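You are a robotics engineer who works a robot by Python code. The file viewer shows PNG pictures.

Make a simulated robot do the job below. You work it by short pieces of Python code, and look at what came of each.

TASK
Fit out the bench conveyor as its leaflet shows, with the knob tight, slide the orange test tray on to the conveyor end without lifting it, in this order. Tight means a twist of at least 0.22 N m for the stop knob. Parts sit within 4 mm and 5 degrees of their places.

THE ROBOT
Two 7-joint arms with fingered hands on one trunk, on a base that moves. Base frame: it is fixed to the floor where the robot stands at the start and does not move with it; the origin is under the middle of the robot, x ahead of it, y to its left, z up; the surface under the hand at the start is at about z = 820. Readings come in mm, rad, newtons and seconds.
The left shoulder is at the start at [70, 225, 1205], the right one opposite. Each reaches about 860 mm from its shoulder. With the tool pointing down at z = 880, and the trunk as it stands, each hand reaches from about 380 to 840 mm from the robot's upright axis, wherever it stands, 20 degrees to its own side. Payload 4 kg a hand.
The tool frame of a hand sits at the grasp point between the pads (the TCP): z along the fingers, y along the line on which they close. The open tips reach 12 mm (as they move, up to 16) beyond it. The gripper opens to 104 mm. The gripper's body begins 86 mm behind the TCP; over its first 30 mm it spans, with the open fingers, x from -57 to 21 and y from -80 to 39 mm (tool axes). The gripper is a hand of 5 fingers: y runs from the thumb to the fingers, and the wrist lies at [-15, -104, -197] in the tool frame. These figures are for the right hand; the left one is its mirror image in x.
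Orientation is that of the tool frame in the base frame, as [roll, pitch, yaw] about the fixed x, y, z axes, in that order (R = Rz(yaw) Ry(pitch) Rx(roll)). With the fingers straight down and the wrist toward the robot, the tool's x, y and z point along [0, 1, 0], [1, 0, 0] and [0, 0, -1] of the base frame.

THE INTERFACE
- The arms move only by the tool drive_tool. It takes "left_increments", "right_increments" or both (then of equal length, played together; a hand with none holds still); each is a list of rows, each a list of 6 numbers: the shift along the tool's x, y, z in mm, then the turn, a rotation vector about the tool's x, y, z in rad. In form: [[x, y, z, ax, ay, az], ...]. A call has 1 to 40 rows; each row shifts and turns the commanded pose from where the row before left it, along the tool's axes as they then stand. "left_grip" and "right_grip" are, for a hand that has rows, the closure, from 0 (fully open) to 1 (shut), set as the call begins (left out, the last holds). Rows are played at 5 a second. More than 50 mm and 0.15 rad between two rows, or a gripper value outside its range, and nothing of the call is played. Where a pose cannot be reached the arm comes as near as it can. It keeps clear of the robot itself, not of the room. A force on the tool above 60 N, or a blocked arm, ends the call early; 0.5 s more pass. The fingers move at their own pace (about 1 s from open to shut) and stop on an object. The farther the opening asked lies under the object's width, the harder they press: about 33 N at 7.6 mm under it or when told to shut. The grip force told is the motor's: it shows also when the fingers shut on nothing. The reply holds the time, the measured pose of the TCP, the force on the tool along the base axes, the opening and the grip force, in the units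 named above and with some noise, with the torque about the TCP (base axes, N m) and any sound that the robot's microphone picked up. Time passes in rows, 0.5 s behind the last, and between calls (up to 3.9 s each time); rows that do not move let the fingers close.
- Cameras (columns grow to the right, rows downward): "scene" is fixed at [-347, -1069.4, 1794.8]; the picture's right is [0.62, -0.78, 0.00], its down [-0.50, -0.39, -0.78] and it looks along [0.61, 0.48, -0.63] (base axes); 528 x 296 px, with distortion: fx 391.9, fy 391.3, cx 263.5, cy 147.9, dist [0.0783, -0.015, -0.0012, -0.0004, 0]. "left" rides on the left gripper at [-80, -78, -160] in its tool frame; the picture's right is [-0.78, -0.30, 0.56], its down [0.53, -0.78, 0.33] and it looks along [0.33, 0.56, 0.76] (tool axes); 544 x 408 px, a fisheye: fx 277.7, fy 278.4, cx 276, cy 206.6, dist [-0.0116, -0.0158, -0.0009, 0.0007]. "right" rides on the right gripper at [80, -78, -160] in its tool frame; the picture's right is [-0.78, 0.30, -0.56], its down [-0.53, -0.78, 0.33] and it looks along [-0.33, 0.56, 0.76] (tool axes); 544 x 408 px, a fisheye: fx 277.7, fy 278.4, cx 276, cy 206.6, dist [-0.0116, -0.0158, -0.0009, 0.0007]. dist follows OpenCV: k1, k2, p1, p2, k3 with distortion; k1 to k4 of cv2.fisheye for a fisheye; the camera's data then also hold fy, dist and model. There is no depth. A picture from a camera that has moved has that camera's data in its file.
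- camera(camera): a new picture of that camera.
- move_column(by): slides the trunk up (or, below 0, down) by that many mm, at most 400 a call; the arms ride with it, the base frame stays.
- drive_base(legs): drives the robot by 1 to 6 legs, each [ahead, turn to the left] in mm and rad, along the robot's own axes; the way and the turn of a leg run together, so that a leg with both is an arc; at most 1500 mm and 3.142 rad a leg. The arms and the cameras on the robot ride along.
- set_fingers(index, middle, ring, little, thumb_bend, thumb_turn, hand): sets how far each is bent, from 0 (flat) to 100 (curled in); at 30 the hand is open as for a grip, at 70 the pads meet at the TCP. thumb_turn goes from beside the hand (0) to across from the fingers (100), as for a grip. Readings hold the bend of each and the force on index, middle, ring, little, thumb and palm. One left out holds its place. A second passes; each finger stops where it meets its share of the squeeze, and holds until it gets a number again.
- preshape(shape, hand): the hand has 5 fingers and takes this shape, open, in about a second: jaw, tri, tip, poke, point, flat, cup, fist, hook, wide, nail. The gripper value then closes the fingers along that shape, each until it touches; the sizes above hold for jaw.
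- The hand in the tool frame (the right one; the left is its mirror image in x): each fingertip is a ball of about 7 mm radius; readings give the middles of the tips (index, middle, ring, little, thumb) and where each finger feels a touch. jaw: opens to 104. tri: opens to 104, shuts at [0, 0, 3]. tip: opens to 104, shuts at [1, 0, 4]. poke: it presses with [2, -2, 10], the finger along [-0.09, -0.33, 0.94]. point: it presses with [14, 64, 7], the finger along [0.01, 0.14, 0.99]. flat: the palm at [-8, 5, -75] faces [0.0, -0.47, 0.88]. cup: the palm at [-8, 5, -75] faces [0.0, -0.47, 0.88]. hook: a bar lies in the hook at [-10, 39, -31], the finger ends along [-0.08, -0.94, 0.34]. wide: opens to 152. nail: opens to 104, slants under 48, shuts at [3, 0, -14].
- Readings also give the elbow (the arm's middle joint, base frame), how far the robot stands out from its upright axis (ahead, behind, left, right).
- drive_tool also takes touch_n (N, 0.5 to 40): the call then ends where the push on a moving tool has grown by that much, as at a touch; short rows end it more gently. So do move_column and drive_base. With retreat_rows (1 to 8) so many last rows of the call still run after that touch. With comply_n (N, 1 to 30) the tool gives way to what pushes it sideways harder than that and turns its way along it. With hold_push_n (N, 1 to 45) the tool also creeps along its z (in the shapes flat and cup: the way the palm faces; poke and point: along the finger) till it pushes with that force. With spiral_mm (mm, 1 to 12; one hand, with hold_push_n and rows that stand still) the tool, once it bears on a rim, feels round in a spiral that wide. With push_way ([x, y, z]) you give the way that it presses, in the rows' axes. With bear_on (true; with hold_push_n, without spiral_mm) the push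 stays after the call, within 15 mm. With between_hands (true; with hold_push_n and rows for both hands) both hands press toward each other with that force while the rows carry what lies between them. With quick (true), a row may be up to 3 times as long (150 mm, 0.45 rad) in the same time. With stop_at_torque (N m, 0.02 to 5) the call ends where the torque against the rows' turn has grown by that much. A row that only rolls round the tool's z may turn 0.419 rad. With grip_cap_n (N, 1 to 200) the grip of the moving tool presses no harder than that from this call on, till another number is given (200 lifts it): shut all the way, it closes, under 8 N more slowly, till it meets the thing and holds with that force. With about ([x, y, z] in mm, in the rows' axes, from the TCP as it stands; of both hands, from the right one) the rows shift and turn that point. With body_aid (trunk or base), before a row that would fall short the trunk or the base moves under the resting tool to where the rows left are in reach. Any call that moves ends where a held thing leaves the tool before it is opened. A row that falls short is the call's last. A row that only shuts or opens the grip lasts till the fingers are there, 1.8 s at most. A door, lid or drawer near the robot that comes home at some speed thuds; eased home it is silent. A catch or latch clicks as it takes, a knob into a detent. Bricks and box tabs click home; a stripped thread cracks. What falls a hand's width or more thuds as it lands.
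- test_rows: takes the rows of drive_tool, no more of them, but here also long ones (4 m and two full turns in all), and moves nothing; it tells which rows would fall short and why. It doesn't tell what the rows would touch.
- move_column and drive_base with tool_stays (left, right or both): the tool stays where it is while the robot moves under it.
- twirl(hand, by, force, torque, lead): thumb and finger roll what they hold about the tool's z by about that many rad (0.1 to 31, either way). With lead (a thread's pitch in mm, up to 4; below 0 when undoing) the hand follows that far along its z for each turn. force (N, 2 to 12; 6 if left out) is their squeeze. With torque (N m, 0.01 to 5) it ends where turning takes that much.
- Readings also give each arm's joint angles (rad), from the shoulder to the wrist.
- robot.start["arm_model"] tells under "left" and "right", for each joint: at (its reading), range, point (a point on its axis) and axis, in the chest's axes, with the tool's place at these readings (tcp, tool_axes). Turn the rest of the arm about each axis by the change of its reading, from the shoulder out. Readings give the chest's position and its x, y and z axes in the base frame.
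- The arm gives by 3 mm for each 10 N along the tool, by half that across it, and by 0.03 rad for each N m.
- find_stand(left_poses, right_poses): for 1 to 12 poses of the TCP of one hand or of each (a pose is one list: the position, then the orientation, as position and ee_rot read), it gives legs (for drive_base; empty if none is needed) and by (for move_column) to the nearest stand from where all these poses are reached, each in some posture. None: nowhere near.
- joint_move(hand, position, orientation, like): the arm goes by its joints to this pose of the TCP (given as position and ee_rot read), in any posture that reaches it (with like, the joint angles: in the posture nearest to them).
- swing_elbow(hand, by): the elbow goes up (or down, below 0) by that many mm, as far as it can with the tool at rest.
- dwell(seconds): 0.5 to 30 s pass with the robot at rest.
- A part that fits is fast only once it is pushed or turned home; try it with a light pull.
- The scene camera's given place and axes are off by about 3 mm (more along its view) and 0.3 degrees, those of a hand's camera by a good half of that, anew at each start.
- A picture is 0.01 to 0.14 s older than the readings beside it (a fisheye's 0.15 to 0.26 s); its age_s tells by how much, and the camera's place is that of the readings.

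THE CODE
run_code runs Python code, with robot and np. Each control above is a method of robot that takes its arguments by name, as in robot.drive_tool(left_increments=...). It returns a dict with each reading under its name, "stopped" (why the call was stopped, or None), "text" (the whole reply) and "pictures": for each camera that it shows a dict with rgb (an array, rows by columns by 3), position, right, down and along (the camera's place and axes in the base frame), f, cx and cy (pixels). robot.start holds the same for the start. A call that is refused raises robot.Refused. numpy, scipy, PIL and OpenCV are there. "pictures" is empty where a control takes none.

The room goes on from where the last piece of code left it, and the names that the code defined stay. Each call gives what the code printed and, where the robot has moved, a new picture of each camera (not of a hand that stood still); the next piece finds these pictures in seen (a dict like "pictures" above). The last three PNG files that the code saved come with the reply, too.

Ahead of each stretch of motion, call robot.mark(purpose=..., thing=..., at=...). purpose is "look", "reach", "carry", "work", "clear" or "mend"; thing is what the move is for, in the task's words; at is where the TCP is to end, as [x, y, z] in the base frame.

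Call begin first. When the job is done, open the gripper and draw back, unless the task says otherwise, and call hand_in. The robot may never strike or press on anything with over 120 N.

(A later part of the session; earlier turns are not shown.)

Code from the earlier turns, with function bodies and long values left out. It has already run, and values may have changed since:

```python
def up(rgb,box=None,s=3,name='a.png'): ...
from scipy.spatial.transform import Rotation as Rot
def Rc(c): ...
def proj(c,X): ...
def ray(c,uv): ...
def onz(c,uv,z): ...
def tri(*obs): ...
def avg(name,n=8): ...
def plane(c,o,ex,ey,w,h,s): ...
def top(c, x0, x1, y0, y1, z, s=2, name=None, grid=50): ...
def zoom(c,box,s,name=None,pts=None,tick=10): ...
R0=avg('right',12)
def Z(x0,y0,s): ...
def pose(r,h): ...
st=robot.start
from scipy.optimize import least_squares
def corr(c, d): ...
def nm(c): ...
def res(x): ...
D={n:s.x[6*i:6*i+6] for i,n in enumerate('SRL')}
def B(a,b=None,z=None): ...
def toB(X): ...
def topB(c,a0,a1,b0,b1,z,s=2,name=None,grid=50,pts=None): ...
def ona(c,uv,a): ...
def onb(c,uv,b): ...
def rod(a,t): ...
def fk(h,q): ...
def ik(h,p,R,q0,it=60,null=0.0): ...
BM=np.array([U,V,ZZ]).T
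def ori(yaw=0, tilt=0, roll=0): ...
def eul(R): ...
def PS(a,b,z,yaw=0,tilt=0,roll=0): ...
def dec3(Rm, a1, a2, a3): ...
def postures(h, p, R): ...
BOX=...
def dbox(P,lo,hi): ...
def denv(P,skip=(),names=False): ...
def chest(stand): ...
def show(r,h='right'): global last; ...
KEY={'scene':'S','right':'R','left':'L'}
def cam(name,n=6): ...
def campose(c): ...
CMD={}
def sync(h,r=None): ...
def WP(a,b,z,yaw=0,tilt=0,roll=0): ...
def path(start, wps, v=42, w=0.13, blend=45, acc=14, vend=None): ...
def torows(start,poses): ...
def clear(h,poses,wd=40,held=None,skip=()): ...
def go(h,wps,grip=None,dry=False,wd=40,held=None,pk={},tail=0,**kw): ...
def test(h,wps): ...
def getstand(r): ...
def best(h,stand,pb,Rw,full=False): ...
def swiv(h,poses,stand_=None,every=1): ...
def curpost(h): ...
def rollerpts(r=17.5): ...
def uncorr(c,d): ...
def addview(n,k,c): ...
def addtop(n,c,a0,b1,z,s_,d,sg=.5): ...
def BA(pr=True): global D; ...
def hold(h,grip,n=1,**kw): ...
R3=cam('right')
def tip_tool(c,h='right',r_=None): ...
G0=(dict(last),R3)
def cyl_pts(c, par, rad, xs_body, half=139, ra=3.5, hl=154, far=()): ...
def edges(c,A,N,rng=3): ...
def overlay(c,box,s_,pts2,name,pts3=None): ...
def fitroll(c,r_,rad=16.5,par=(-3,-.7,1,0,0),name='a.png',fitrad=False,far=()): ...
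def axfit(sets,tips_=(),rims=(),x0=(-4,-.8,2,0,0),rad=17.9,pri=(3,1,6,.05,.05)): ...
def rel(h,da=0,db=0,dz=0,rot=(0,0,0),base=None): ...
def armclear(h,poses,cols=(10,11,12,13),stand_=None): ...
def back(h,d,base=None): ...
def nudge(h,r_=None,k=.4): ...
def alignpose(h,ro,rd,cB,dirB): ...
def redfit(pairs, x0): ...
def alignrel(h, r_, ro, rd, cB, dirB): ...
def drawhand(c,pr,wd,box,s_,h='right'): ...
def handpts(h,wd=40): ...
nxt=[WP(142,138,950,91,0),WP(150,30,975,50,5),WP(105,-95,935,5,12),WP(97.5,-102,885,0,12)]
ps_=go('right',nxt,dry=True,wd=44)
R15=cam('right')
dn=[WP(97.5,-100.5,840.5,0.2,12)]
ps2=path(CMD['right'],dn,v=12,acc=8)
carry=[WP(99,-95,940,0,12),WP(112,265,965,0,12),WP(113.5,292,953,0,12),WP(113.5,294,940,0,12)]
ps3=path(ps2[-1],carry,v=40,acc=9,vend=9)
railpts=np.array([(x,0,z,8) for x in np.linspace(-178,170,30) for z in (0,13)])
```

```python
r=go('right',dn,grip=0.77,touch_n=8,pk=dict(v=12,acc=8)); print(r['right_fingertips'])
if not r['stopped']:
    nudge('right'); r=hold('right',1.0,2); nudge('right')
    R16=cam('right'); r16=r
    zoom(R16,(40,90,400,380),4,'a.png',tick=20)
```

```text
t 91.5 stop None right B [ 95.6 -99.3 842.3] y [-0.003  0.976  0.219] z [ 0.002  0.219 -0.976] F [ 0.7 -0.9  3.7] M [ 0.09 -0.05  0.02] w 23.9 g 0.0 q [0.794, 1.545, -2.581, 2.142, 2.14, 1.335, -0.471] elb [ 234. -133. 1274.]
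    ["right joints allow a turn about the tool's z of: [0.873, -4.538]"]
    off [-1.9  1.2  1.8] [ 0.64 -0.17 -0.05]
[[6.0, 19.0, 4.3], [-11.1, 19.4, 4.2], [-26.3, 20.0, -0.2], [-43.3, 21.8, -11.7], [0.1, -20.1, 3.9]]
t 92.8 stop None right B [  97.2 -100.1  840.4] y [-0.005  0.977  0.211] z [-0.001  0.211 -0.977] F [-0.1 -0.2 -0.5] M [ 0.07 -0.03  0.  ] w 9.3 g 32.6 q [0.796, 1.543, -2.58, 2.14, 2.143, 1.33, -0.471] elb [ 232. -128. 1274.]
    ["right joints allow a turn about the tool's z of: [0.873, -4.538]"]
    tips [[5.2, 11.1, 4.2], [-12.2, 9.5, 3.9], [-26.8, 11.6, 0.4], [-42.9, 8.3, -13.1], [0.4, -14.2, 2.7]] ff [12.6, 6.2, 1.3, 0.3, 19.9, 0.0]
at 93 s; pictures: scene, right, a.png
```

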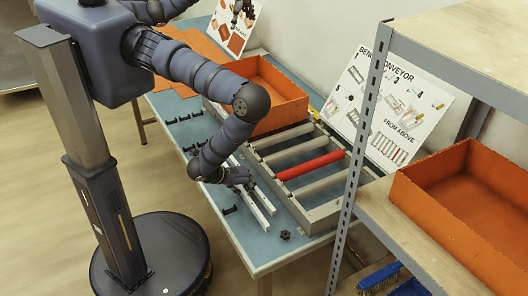

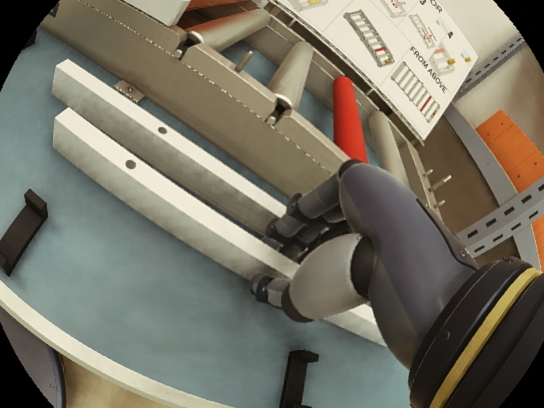

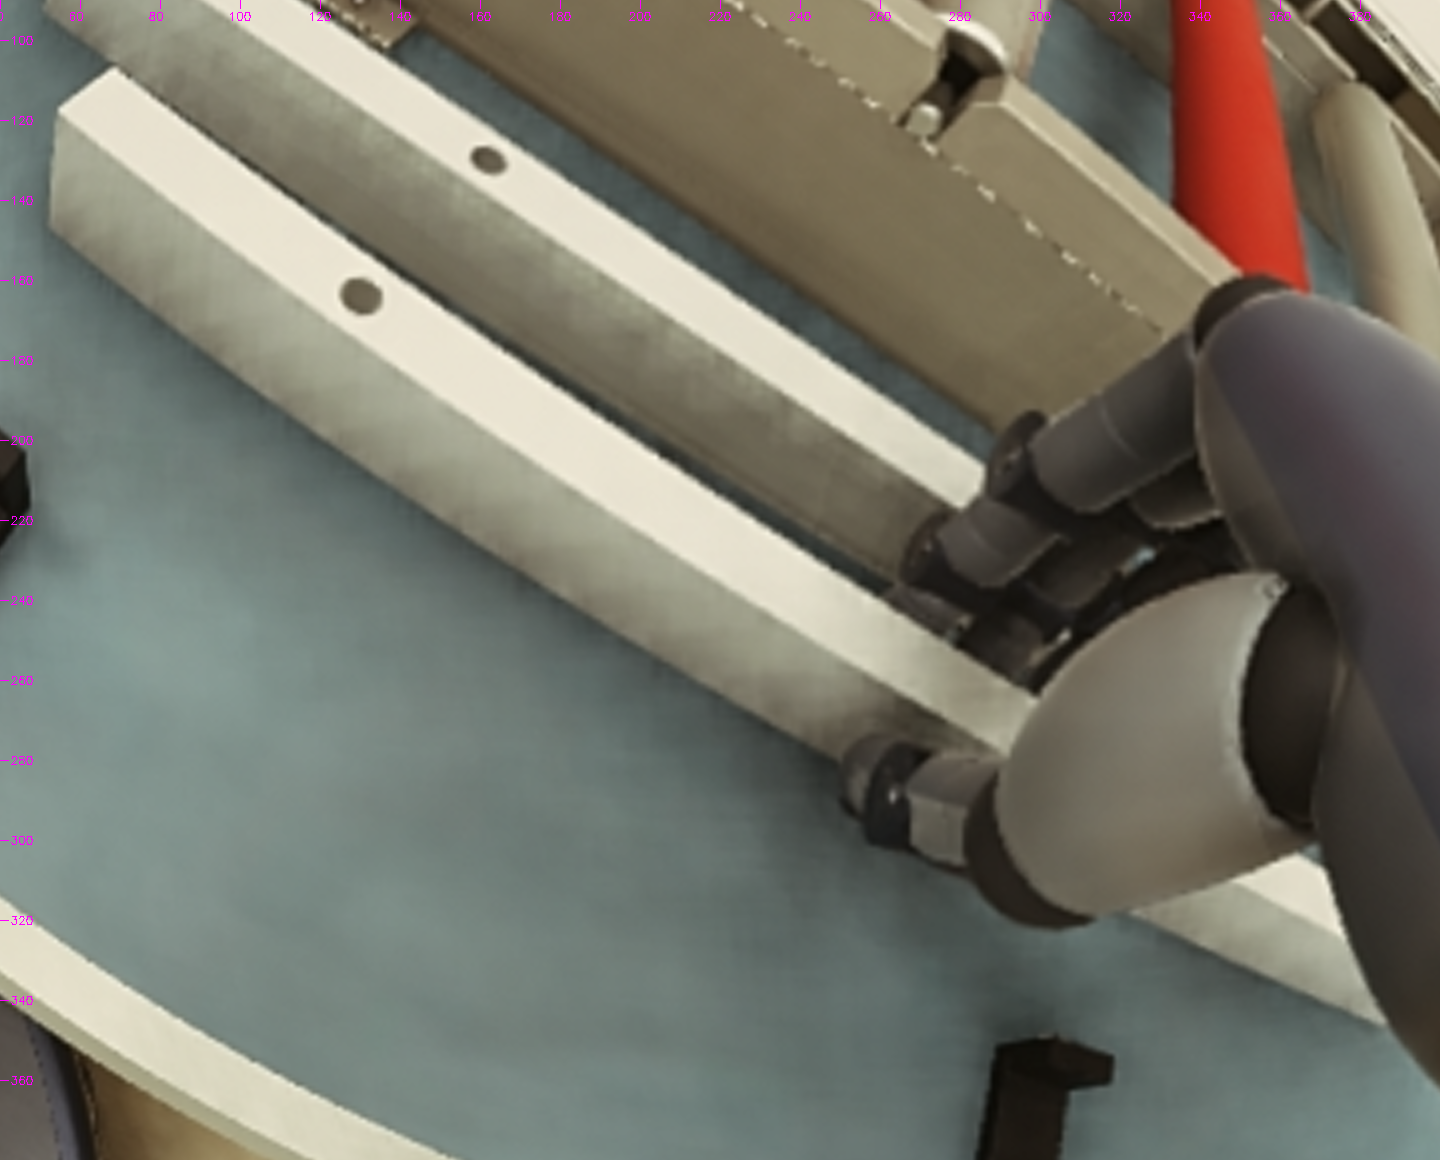

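```python
def railmodel(dim,xr,side=-1,end=-1,bottom=True):
    # origin: top centre of first hole, X to second hole, Z up. side: sign of Y that faces the camera
    w,hh,l0,l1=dim; A=[];N=[]
    for x in xr:
        A+=[(x,side*w/2,0),(x,-side*w/2,0)]; N+=[(0,side,-1),(0,-side,1)]
        if bottom: A.append((x,side*w/2,-hh)); N.append((0,side,-1))
    xe=-l0 if end<0 else l1
    for y in (-4,0,4): A.append((xe,y,0)); N.append((end,0,0))
    for z in (-7,-14,-21): A.append((xe,side*w/2,z)); N.append((end,0,0))
    return np.array(A,float),np.array(N,float)
def holec(c,X,rad=7):
    u=proj(c,X); g=c['rgb'].astype(float).mean(2)
    for it in range(3):
        ys,xs=np.mgrid[int(u[1])-rad:int(u[1])+rad+2,int(u[0])-rad:int(u[0])+rad+2]; v=g[ys,xs]; m=np.hypot(xs-u[0],ys-u[1])<=rad
        w=np.clip((np.percentile(v[m],85)-v)/(np.percentile(v[m],85)-np.percentile(v[m],8)),0,1)*m; w[w<.35]=0
        u=np.array([(xs*w).sum(),(ys*w).sum()])/w.sum()
    return u
def fitrail(c,o0,R0_,dim,xr,side=-1,end=-1,free=False,name=None,box=(40,90,400,380),holes=(0,),pri=(3,3,3,.1,.05,.05),rngs=(5,3,2,1.5),extra=None):
    x=np.concatenate([np.zeros(6),dim]); x0=x.copy()
    def tf(x):
        Rr=R0_@Rot.from_rotvec(x[3:6]).as_matrix(); o=o0+R0_@x[:3]+(R0_-Rr)@[114,0,-8]; return o,Rr
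    for rng in rngs:
        o,Rr=tf(x); A,N=railmodel(x[6:],xr,side,end); 
        # search across the edge as it runs in the picture
        e,n,g=edges(c,o+A@Rr.T,N@Rr.T,rng); u=proj(c,o+A@Rr.T)
        tdir=np.where(np.abs(N[:,:1])>0,np.where(A[:,2:]==0,[0,1,0],[0,0,1]),[1,0,0]); t=proj(c,o+(A+tdir*.5)@Rr.T)-u; t/=np.linalg.norm(t,axis=1)[:,None]; n=np.stack([-t[:,1],t[:,0]],1)
        wt=np.clip(g/12,0,1); hc=[holec(c,o+Rr@[hx,0,0],6) for hx in holes]
        def f(x):
            o,Rr=tf(x); A,_=railmodel(x[6:],xr,side,end); r_=[wt*((proj(c,o+A@Rr.T)-e)*n).sum(1)/.35]
            for hx,q in zip(holes,hc): r_.append((proj(c,o+Rr@[hx,0,0])-q)/.3)
            if extra: r_.append(extra(o,Rr))
            return np.concatenate(r_+[(x-x0)/(list(pri)+([1,1,1,1] if free else [.01]*4))])
        s=least_squares(f,x,loss='cauchy',x_scale=[1,1,1,.01,.01,.01,1,1,1,1]); x=s.x
    o,Rr=tf(x); print('fit',x[:3].round(1),np.degrees(x[3:6]).round(2),x[6:].round(2),'cost',round(s.cost,1),'sd',np.sqrt(np.diag(np.linalg.inv(s.jac.T@s.jac)))[:6].round(3))
    if name: overlay(c,box,4,np.vstack([proj(c,o+railmodel(x[6:],xr,side,end)[0]@Rr.T)]+[proj(c,o+Rr@[hx,0,0]) for hx in holes]),name,np.vstack([e]+hc))
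    return o,Rr,x[6:]
def rep(o,Rr):
    Rb=BM.T@Rr; print('  holes at bottom',toB(o+Rr@[0,0,-DIM[1]]).round(1),toB(o+Rr@[190,0,-DIM[1]]).round(1),'up axis',Rb[:,2].round(3))
DIM=np.array([14.5,28,62.5,297.5])
o,Rr,DIM_=fitrail(R15,B(-16.7,-100.2,848.3),BM@Rot.from_euler('z',.38,degrees=True).as_matrix(),DIM,list(np.linspace(-55,100,16))+[255,270,285],free=True,name='a.png',pri=(3,3,.7,.003,.003,.05)); rep(o,Rr)
o,Rr,_=fitrail(R16,o+BM@[0,-1.5,0],Rr,DIM_,list(np.linspace(-55,95,16))+[225,235,245],name='b.png'); rep(o,Rr)
```

```text
fit [-0.4  0.1 -0. ] [0.03 0.   0.01] [ 14.37  27.59  62.54 297.5 ] cost 2.2 sd [0.371 0.421 0.673 0.003 0.003 0.002]
  holes at bottom [ -17.1 -100.1  820.3] [172.9 -98.8 820.3] up axis [ 0. -0.  1.]
fit [ 2.9 -3.9 -0.2] [ 0.1   0.06 -0.97] [ 14.37  27.59  62.54 297.5 ] cost 7.4 sd [0.286 0.593 0.829 0.004 0.005 0.003]
  holes at bottom [ -14.1 -103.5  820.2] [ 175.8 -105.4  820. ] up axis [ 0.001 -0.002  1.   ]
at 93 s; pictures: a.png, b.png
```

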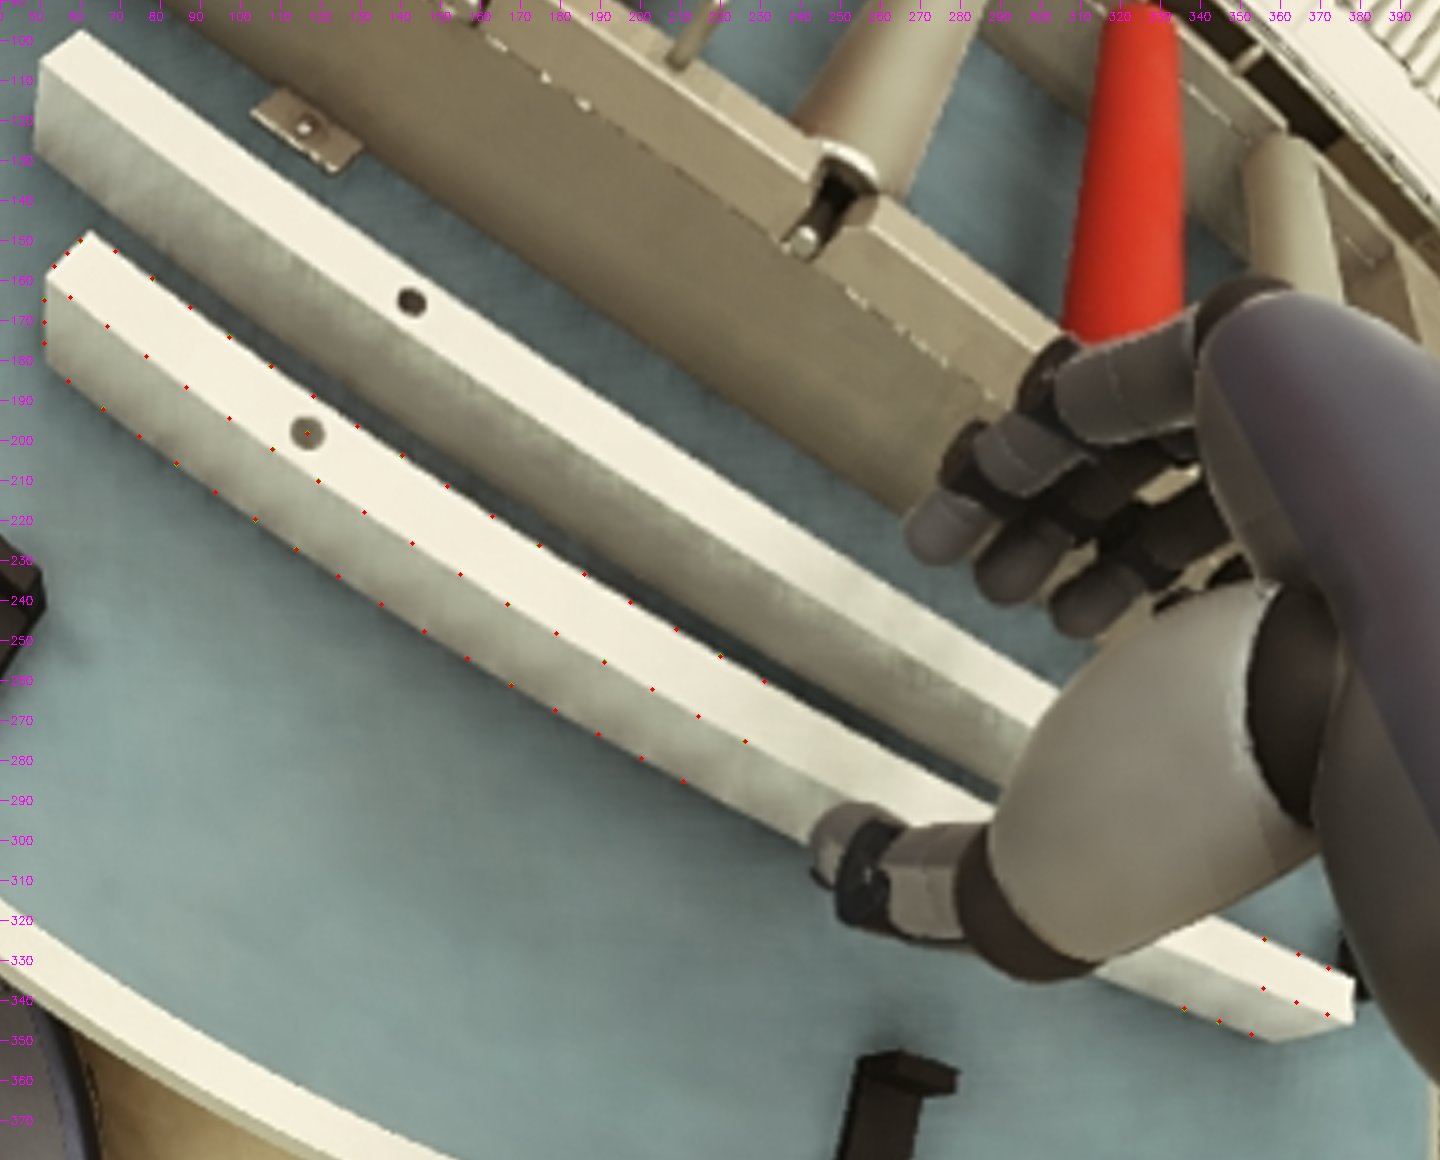

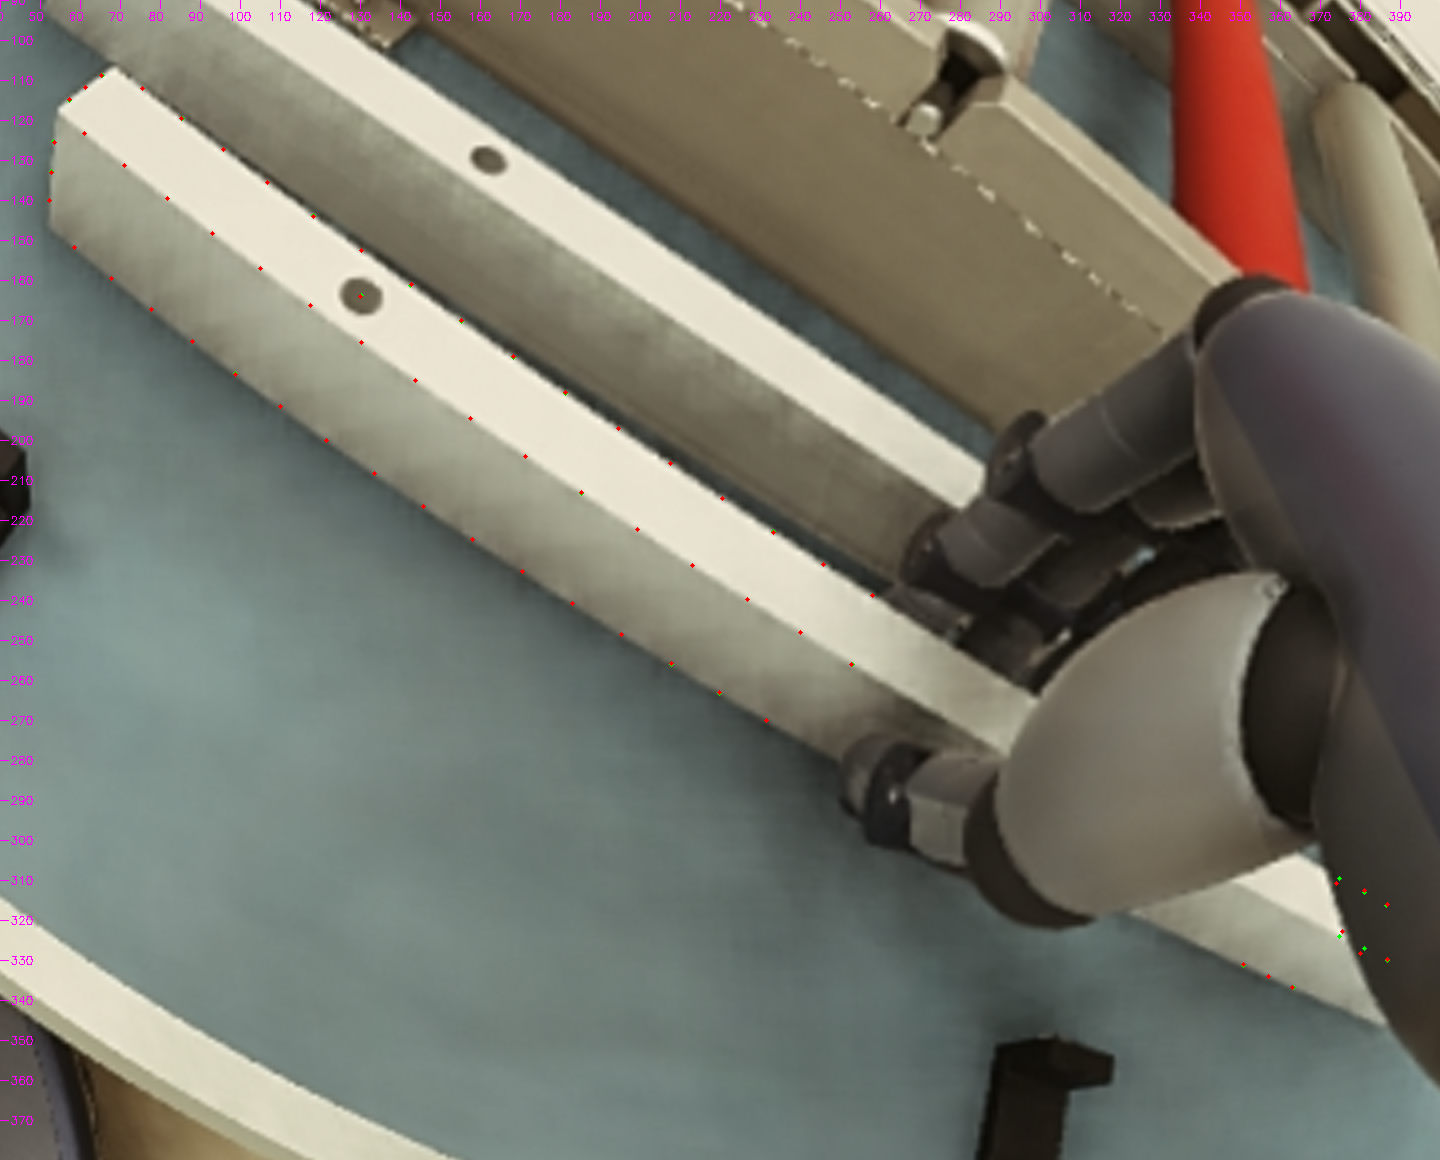

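```python
DIM=DIM_.copy(); 
def mounted(c,h='right'):
    # tool pose that goes with a (corrected) picture, through the fixed mount
    cu=uncorr(c,D[KEY[h]]); Rm=Rc(cu).T; R=Rm@MNT2[h][1].T; return np.array(cu['position'])-R@MNT2[h][0],R
def nomount(sg):
    al=np.array([-.3336*sg,.5553,.7618]); ri=np.array([-.7768,.2958*sg,-.5560*sg]); dn_=np.cross(al,ri); u,_,vt=np.linalg.svd(np.array([ri,dn_,al]).T); return np.array([80.*sg,-78,-160]),u@vt
MNT2={'right':nomount(1),'left':nomount(-1)}
for c,r_ in ((R0,st),(R3,G0[0]),(R16,r16)):
    pm,Rm=mounted(c if c is not R0 else corr(R0,D['R'])); p,R=pose(r_,'right'); print((R.T@(pm-p)).round(1),np.degrees(Rot.from_matrix(R.T@Rm).as_rotvec()).round(2))
pm,Rm=mounted(R16); railT=(Rm.T@(o-pm),Rm.T@Rr)
carry=[WP(103,-98,900,0,12),WP(128,-70,958,0,12),WP(128,262,968,0,12),WP(115,294,953,0.5,12),WP(113.5,296,940,0.5,12)]
ps3=go('right',carry,dry=True,wd=15,held=railpts)
```

```text
[-0.1  1.8  0.7] [ 0.03  0.08 -0.09]
[-0.3  1.2 -1.6] [-0.03 -0.08 -0.03]
[-1.  -0.6 -1.1] [-0.07 -0.1   0.08]
15 rows {('hand', 'table'): (16, 0), ('hand', 'railA'): (9, 0), ('hand', 'leaf'): (8, 14), ('held', 'table'): (9, 0), ('held', 'railA'): (20, 0), ('held', 'fixN'): (30, 5), ('held', 'tray'): (17, 13), ('held', 'fixF'): (6, 14), ('held', 'leaf'): (11, 14), ('held', 'far'): (28, 14), ('held', 'rol1'): (27, 14), ('held', 'rol2'): (27, 14), ('held', 'rol4'): (27, 14), ('held', 'rol3'): (27, 14)}
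every row is in reach
right fingertips at the last pose, as now bent (base frame): [[715.0, -608.0, 936.0], [708.0, -622.0, 935.0], [702.0, -637.0, 940.0], [691.0, -650.0, 952.0], [691.0, -603.0, 933.0]]
at 93 s; pictures: scene
```

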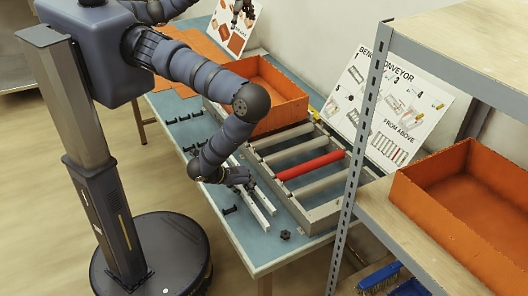

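```python
carry=[WP(103,-98,900,0,12),WP(128,-70,958,0,12),WP(128,262,970,0,12),WP(115,294,957,0.5,12),WP(113.5,296,943,0.5,12)]
robot.mark(purpose='carry',thing='side rail',at=B(113.5,296,918).tolist())
r=go('right',carry,tail=3,pk=dict(v=36,acc=8,vend=7,blend=30)); curpost('right'); print(r['right_fingertips'],r['right_finger forces']); nudge('right')
R17=cam('right',10); r17=r
pm,Rm=mounted(R17)
XR=list(np.linspace(-55,95,16))+[198,206,214]
o,Rr,_=fitrail(R17,pm+Rm@railT[0],Rm@railT[1],DIM,XR,name='b.png',rngs=(7,4,2,1.5)); rep(o,Rr)
```

```text
t 97.6 stop None right B [113.  296.7 940.9] y [-0.009  0.978  0.206] z [ 0.002  0.206 -0.979] F [-0.3  1.  -1.2] M [-0.02 -0.03 -0.04] w 6.1 g 32.9 q [-0.963, 2.019, -0.065, 1.508, 2.749, 0.312, -0.428] elb [ 157.  -28. 1365.]
    ["right joints allow a turn about the tool's z of: [0.175, -0.175]"]
    off [-0.5  0.7 -2.1] [-0.1  -0.23 -0.01]
branch 0 col 3.0 score 0.3862625161927813
[[4.7, 10.4, 3.7], [-10.5, 9.5, 3.3], [-26.7, 8.4, 0.5], [-41.1, 4.5, -12.7], [0.6, -12.5, 2.1]] [18.2, 9.1, 2.9, 0.5, 30.1, 0.0]
fit [ 2.4 -1.9 -2.7] [5.62 0.2  0.19] [ 14.37  27.59  62.54 297.5 ] cost 29.3 sd [1.714 1.503 2.126 0.013 0.016 0.01 ]
  holes at bottom [  2.8 292.2 920.2] [192.8 291.9 920.2] up axis [-0.    -0.096  0.995]
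at 98 s; pictures: scene, right, b.png
```

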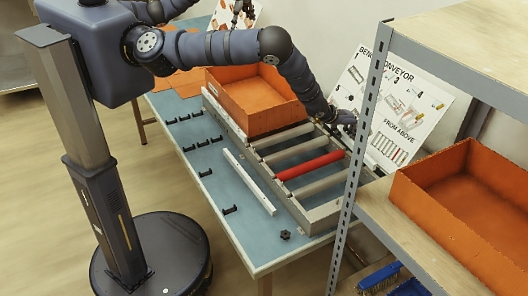

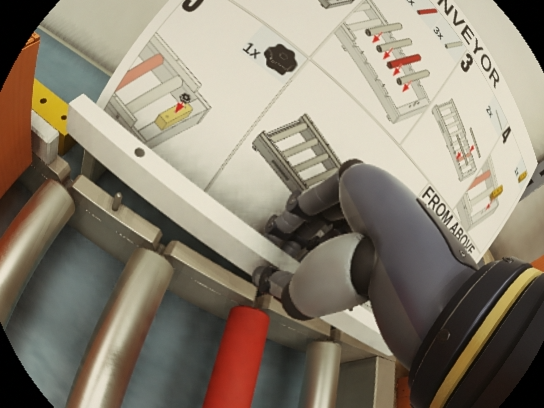

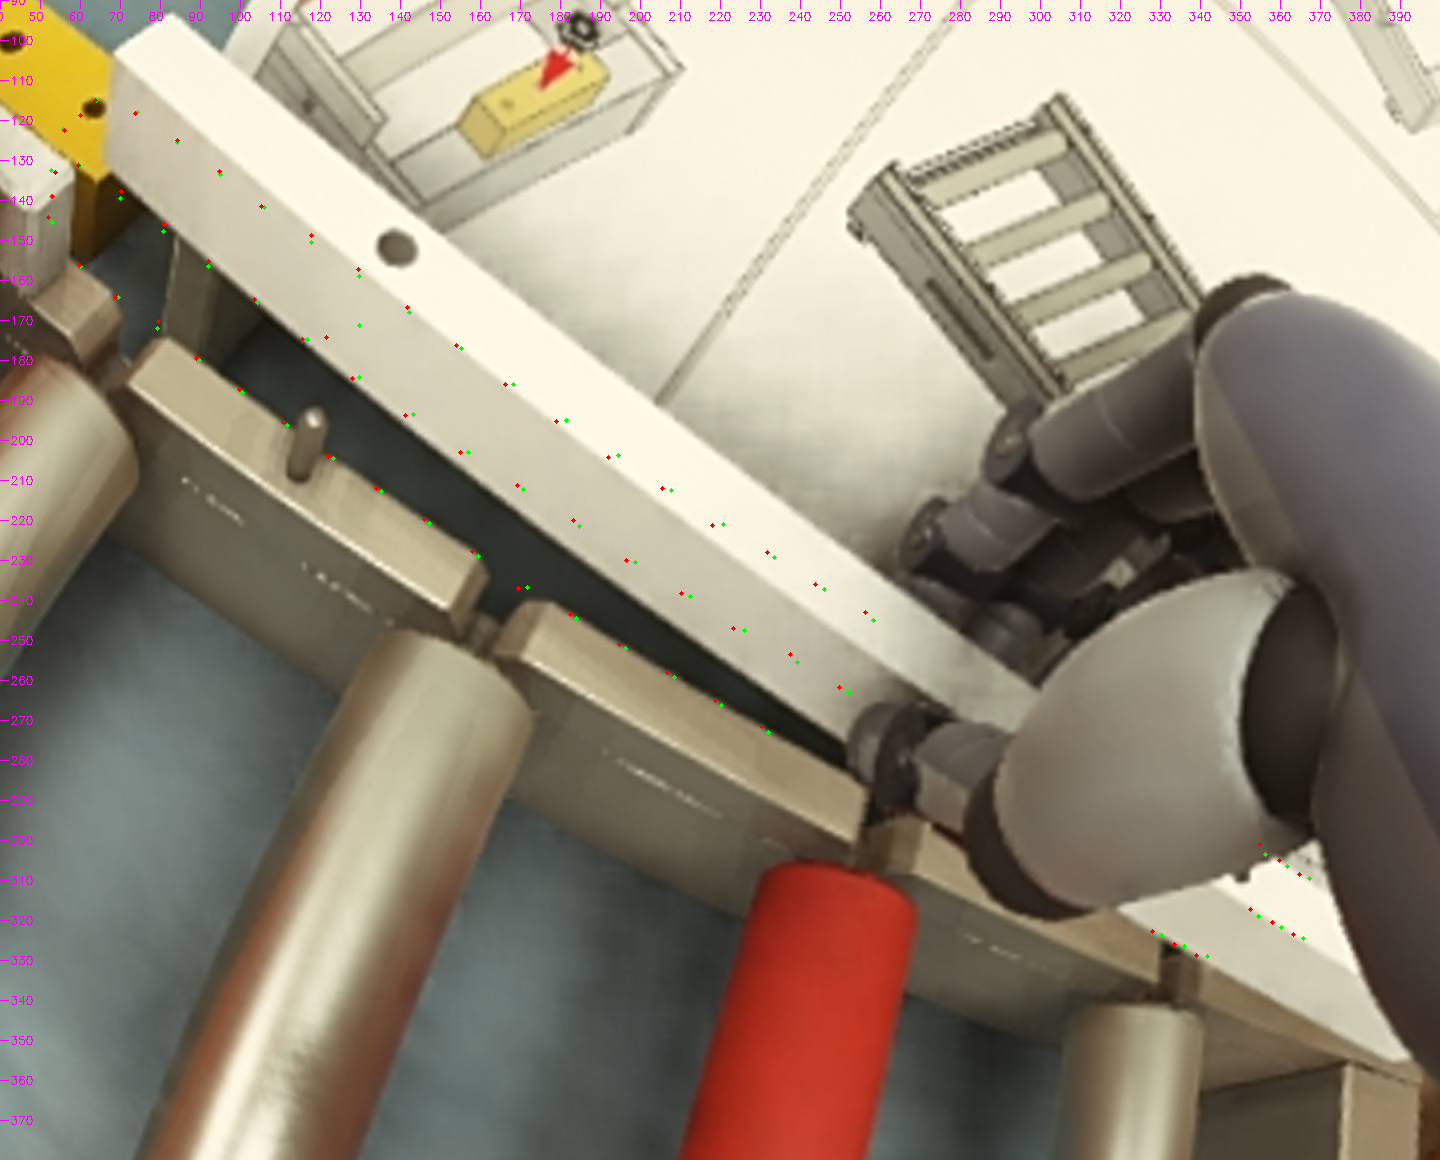

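```python
def railinit(c,o0,R0_,pts,lines):
    def tf(x):
        Rr=R0_@Rot.from_rotvec(x[3:6]).as_matrix(); return o0+R0_@x[:3]+(R0_-Rr)@[114,0,-8],Rr
    def f(x):
        o,Rr=tf(x); r_=[(proj(c,o+Rr@np.array(X))-uv)/.6 for X,uv in pts]
        for (y,z),uv in lines:
            v=ray(c,uv); n=np.cross(v,Rr[:,0]); n/=np.linalg.norm(n); r_.append([(o+Rr@[0,y,z]-c['position'])@n/.5])
        return np.concatenate(r_+[x/[3,3,3,.2,.1,.1]])
    s=least_squares(f,np.zeros(6),x_scale=[1,1,1,.01,.01,.01]); print('init',s.x[:3].round(1),np.degrees(s.x[3:]).round(1),s.fun.round(1)); return tf(s.x)
zb=Z(40,90,4); w_,h_,l0,l1=DIM
o,Rr=railinit(R17,pm+Rm@railT[0],Rm@railT[1],[((-l0,w_/2,0),zb(177,14)),((-l0,-w_/2,0),zb(114,48)),((-l0,-w_/2,-h_),zb(103,163)),((0,0,0),zb(397,248))],
   [((-w_/2,-h_),zb(1130,910)),((-w_/2,-h_),zb(1390,1057)),((-w_/2,-h_),zb(845,760)),((-w_/2,0),zb(930,705)),((w_/2,0),zb(1030,685)),((-w_/2,0),zb(1340,957))])
rep(o,Rr)
XR=list(np.linspace(-55,98,16))+[200,208,216]
o,Rr,_=fitrail(R17,o,Rr,DIM,XR,name='b.png',rngs=(2.5,2,1.5)); rep(o,Rr)
topB(R17,-80,260,250,340,890,4.5,'a.png',grid=10);
```

```text
init [-0.2  2.1  1.7] [ 2.9  0.5 -3.9] [-1.6 -0.2 -0.3  1.9 -0.8  0.4  0.6 -0.2  3.2  1.7 -5.4 -3.2 -0.7  1.1
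 -0.1  0.7  0.6  0.3  0.1 -0.7]
  holes at bottom [5.000e-01 3.034e+02 9.254e+02] [190.  289.6 924. ] up axis [ 0.004 -0.049  0.999]
fit [-0.  -0.2 -0.1] [1.18 0.26 0.08] [ 14.37  27.59  62.54 297.5 ] cost 1.8 sd [0.436 0.51  0.703 0.004 0.005 0.003]
  holes at bottom [3.000e-01 3.034e+02 9.259e+02] [189.8 289.9 923.6] up axis [ 0.007 -0.07   0.998]
at 98 s; pictures: b.png, a.png
```

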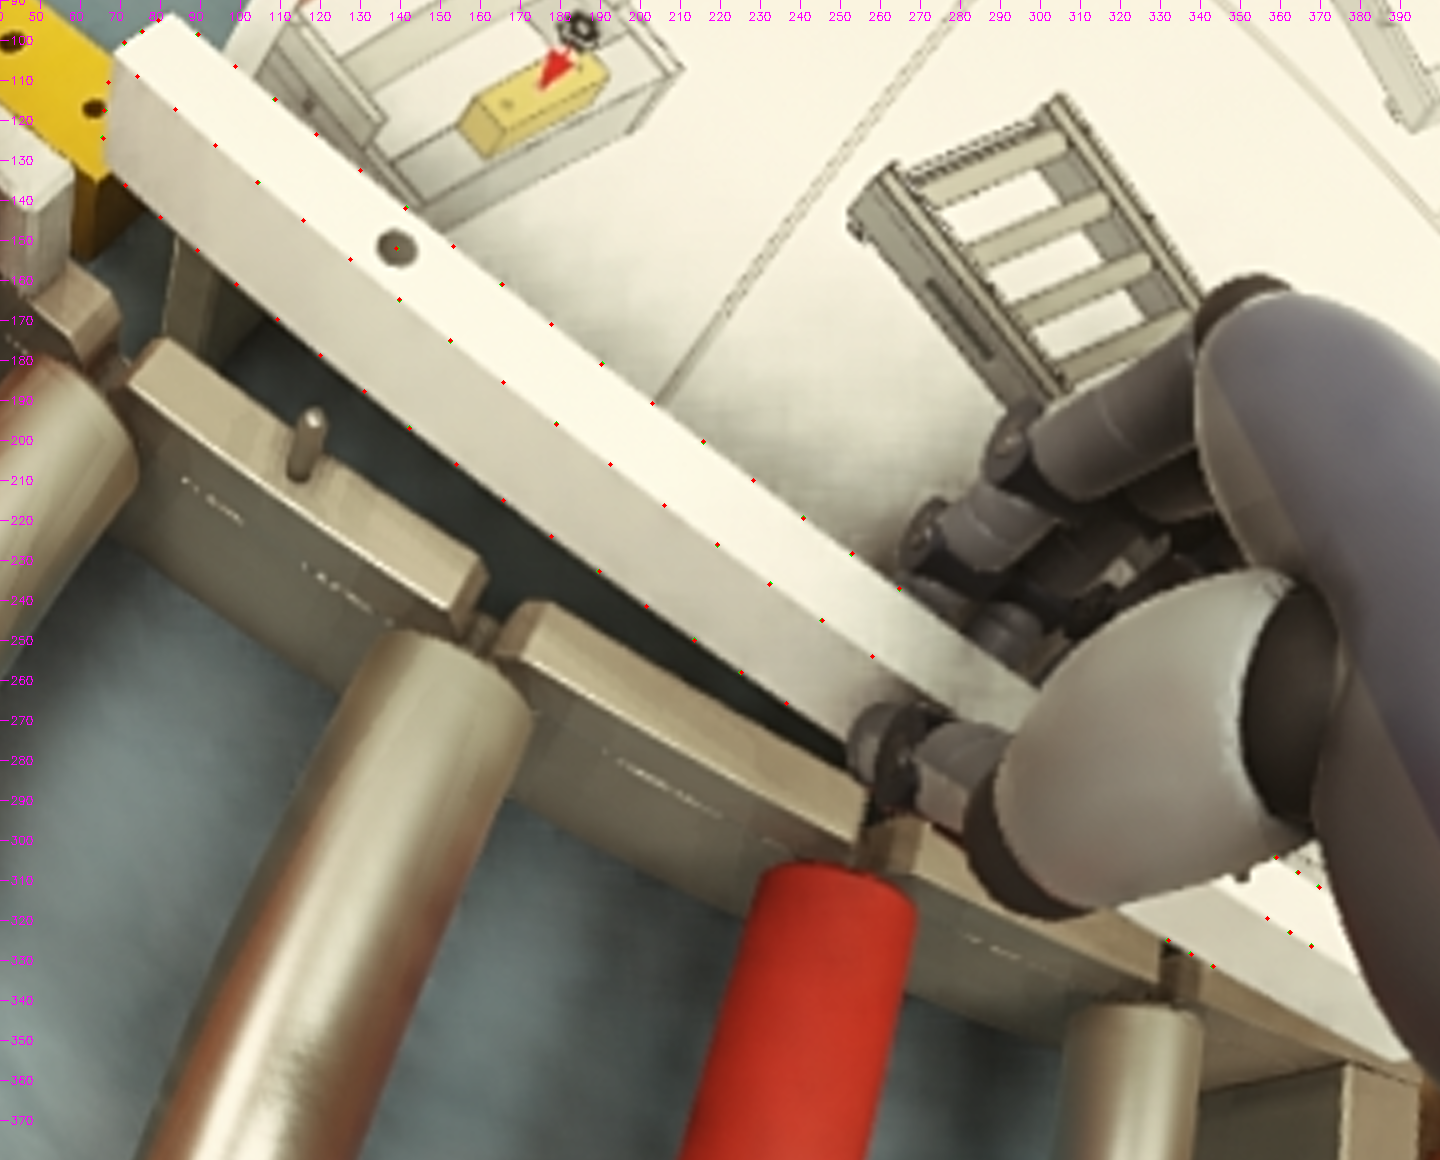

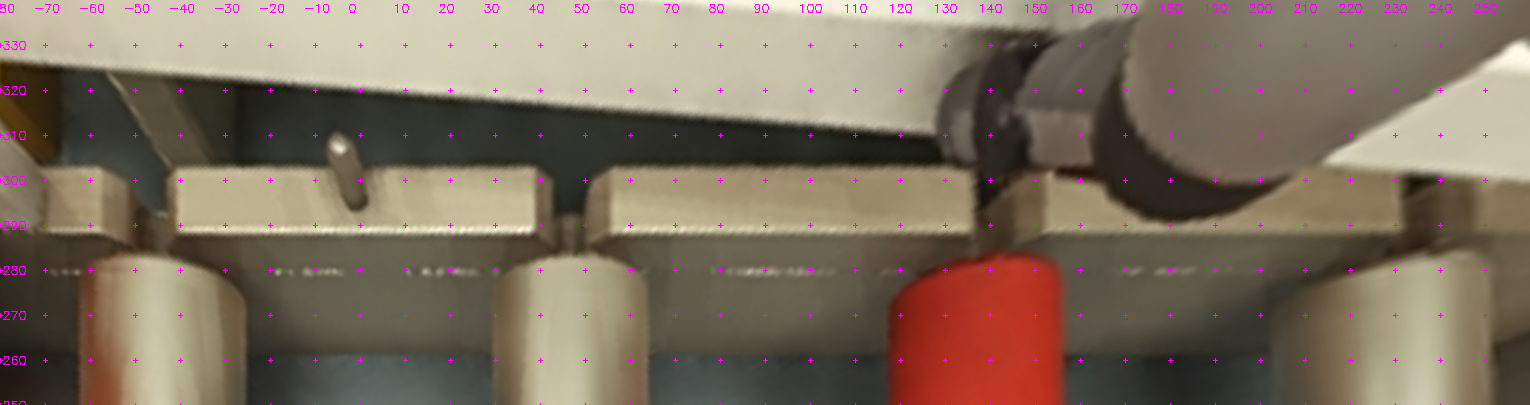

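```python
def railmove(h,o,Rr,tgt1,yaw=0.,roll=0.,base=None,pm=None):
    # rigid move that takes the rail (o,Rr as seen) to first hole's bottom at tgt1 (bench), level; applied to the commanded pose
    Rt_=BM@Rot.from_euler('zx',[yaw,roll],degrees=True).as_matrix(); dR=Rt_@Rr.T
    hb=o+Rr@[0,0,-DIM[1]]; p1=B(*tgt1)+dR@(pm-hb); p0,R0_=base or CMD[h]
    return (p0+p1-pm,dR@R0_)
pm,Rm=mounted(R17); railT=(Rm.T@(o-pm),Rm.T@Rr)
w1=railmove('right',o,Rr,(-0.4,294.6,916.5),roll=1.5,pm=pm); print(toB(w1[0]),clear('right',[w1],10))
r=go('right',[w1],tail=2,touch_n=4,pk=dict(v=5,w=0.025,acc=3)); print(r['right_fingertips'],r['right_finger forces'])
R18=cam('right',10); pm,Rm=mounted(R18)
o,Rr,_=fitrail(R18,pm+Rm@railT[0],Rm@railT[1],DIM,XR,name='b.png',rngs=(3,2,1.5)); rep(o,Rr)
topB(R18,-80,260,250,340,891,4.5,'a.png',grid=10); print(toB(R18['position']))
```

```text
[112.58988887 296.31052901 934.10660499] {('hand', 'rol3'): (28, 0), ('hand', 'leaf'): (5, 0)}
t 99.1 stop None right B [113.6 295.8 934.3] y [-0.081  0.984  0.159] z [-0.002  0.159 -0.987] F [ 0.9  0.8 -2.5] M [ 0.03 -0.01  0.  ] w 6.1 g 32.9 q [-1.011, 2.028, -0.035, 1.449, 2.546, 0.22, -0.267] elb [ 149.  -22. 1365.]
    ["right joints allow a turn about the tool's z of: [0.349, -0.175]"]
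    off [ 1.  -0.5  0.2] [-0.31 -0.07  0.02]
[[4.7, 10.4, 3.7], [-10.5, 9.5, 3.3], [-26.7, 8.4, 0.5], [-41.2, 4.3, -12.8], [0.6, -12.5, 2.1]] [17.7, 9.1, 2.9, 0.7, 29.9, 0.0]
fit [ 0.6  0.1 -0.2] [ 0.29  0.31 -1.07] [ 14.37  27.59  62.54 297.5 ] cost 2.8 sd [0.322 0.534 0.761 0.004 0.004 0.003]
  holes at bottom [1.000e-01 2.966e+02 9.151e+02] [190.1 293.3 913.6] up axis [ 0.008 -0.022  1.   ]
[  38.82194472  188.28892163 1077.94538126]
at 99 s; pictures: scene, right, b.png, a.png
```

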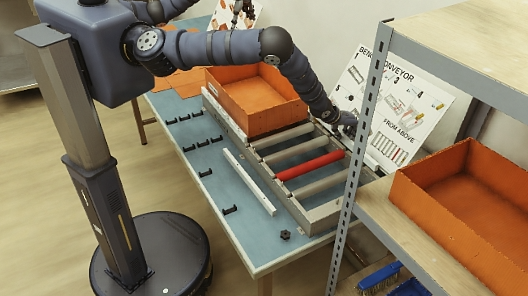

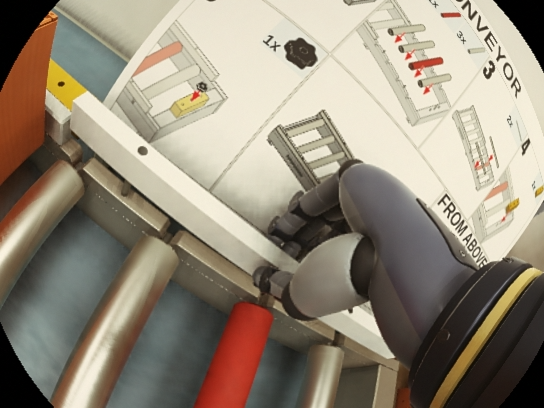

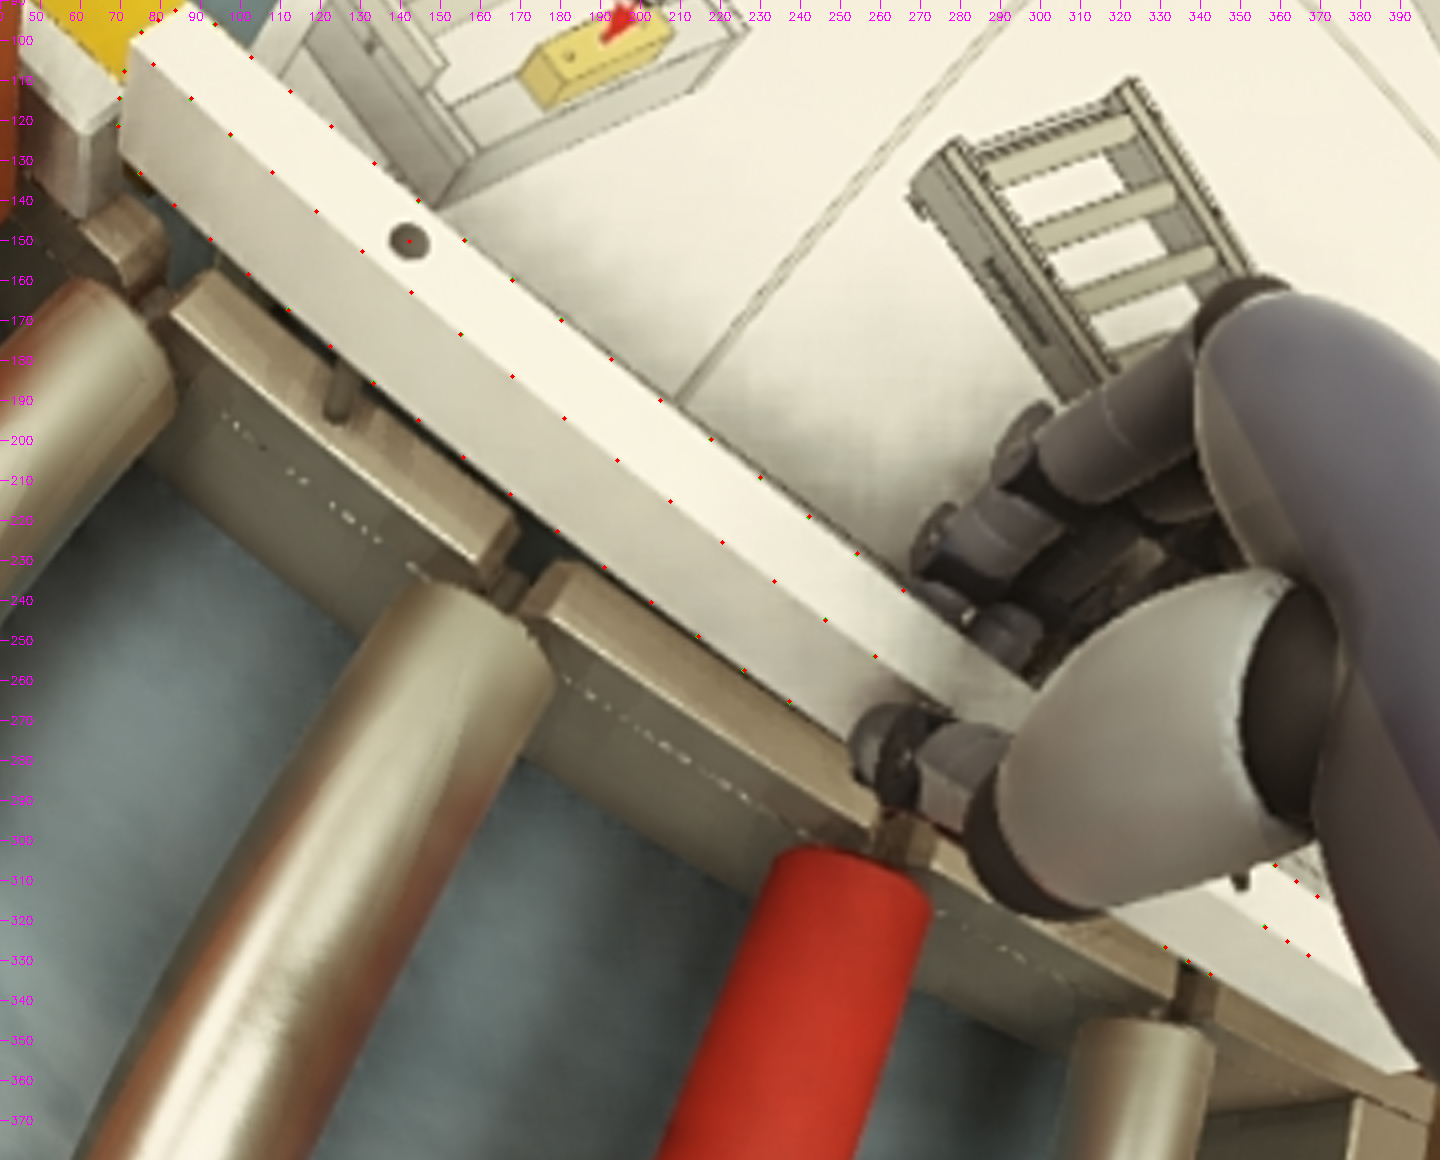

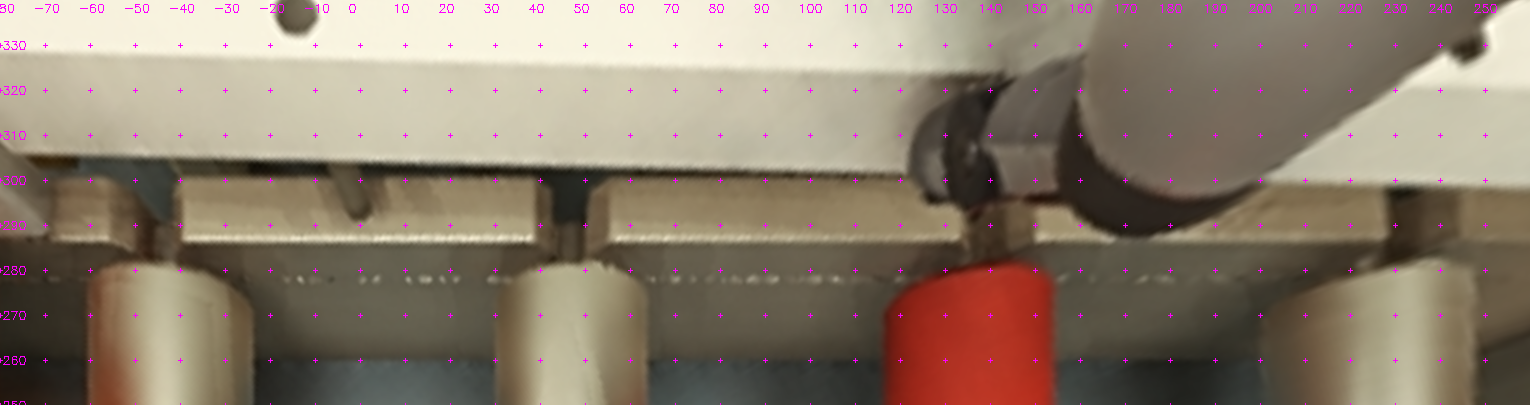

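```python
railT=(Rm.T@(o-pm),Rm.T@Rr)
w1=railmove('right',o,Rr,(0,293.5,914),yaw=.2,roll=1.3,pm=pm); w2=rel('right',0,0,-14,base=w1); print(toB(w1[0]),clear('right',[w2],10))
r=go('right',[w1,w2],touch_n=4,pk=dict(v=2.5,w=0.012,acc=2.5,blend=0)); print(r['right_fingertips'],r['right_finger forces'])
R18=cam('right',10); pm,Rm=mounted(R18)
o,Rr,_=fitrail(R18,pm+Rm@railT[0],Rm@railT[1],DIM,XR,name='b.png',rngs=(3,2,1.5)); rep(o,Rr)
topB(R18,-80,260,250,340,890.3,4.5,'a.png',grid=10); print(toB(R18['position']))
```

```text
[112.29875145 295.56089157 933.85633574] {('hand', 'far'): (17, 0), ('hand', 'rol3'): (15, 0), ('hand', 'leaf'): (-2, 0)}
t 101.4 stop None right B [113.3 293.9 920.7] y [-0.102  0.982  0.161] z [ 0.003  0.162 -0.987] F [-1.5 -0.8  0.1] M [ 0.05 -0.02 -0.06] w 5.3 g 33.3 q [-1.089, 2.009, 0.037, 1.422, 2.501, 0.227, -0.265] elb [ 155.  -17. 1351.]
    ["right joints allow a turn about the tool's z of: [0.349, 0.0]"]
    off [ 1.  -1.6  0.8] [-0.2  -0.12 -0.03]
[[4.7, 10.4, 3.7], [-9.5, 9.5, 2.6], [-27.2, 8.6, -1.4], [-42.1, 3.8, -12.5], [0.1, -13.5, 2.9]] [17.5, 11.2, 2.5, 0.1, 29.3, 0.1]
fit [ 0.  -0.1 -0.2] [ 0.75  0.08 -0.14] [ 14.37  27.59  62.54 297.5 ] cost 1.7 sd [0.387 0.501 0.716 0.004 0.005 0.003]
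  holes at bottom [1.000e-01 2.953e+02 9.013e+02] [190.1 294.8 901.1] up axis [ 0.001 -0.039  0.999]
[  39.21998438  186.50914643 1063.94743583]
at 101 s; pictures: scene, right, b.png, a.png
```

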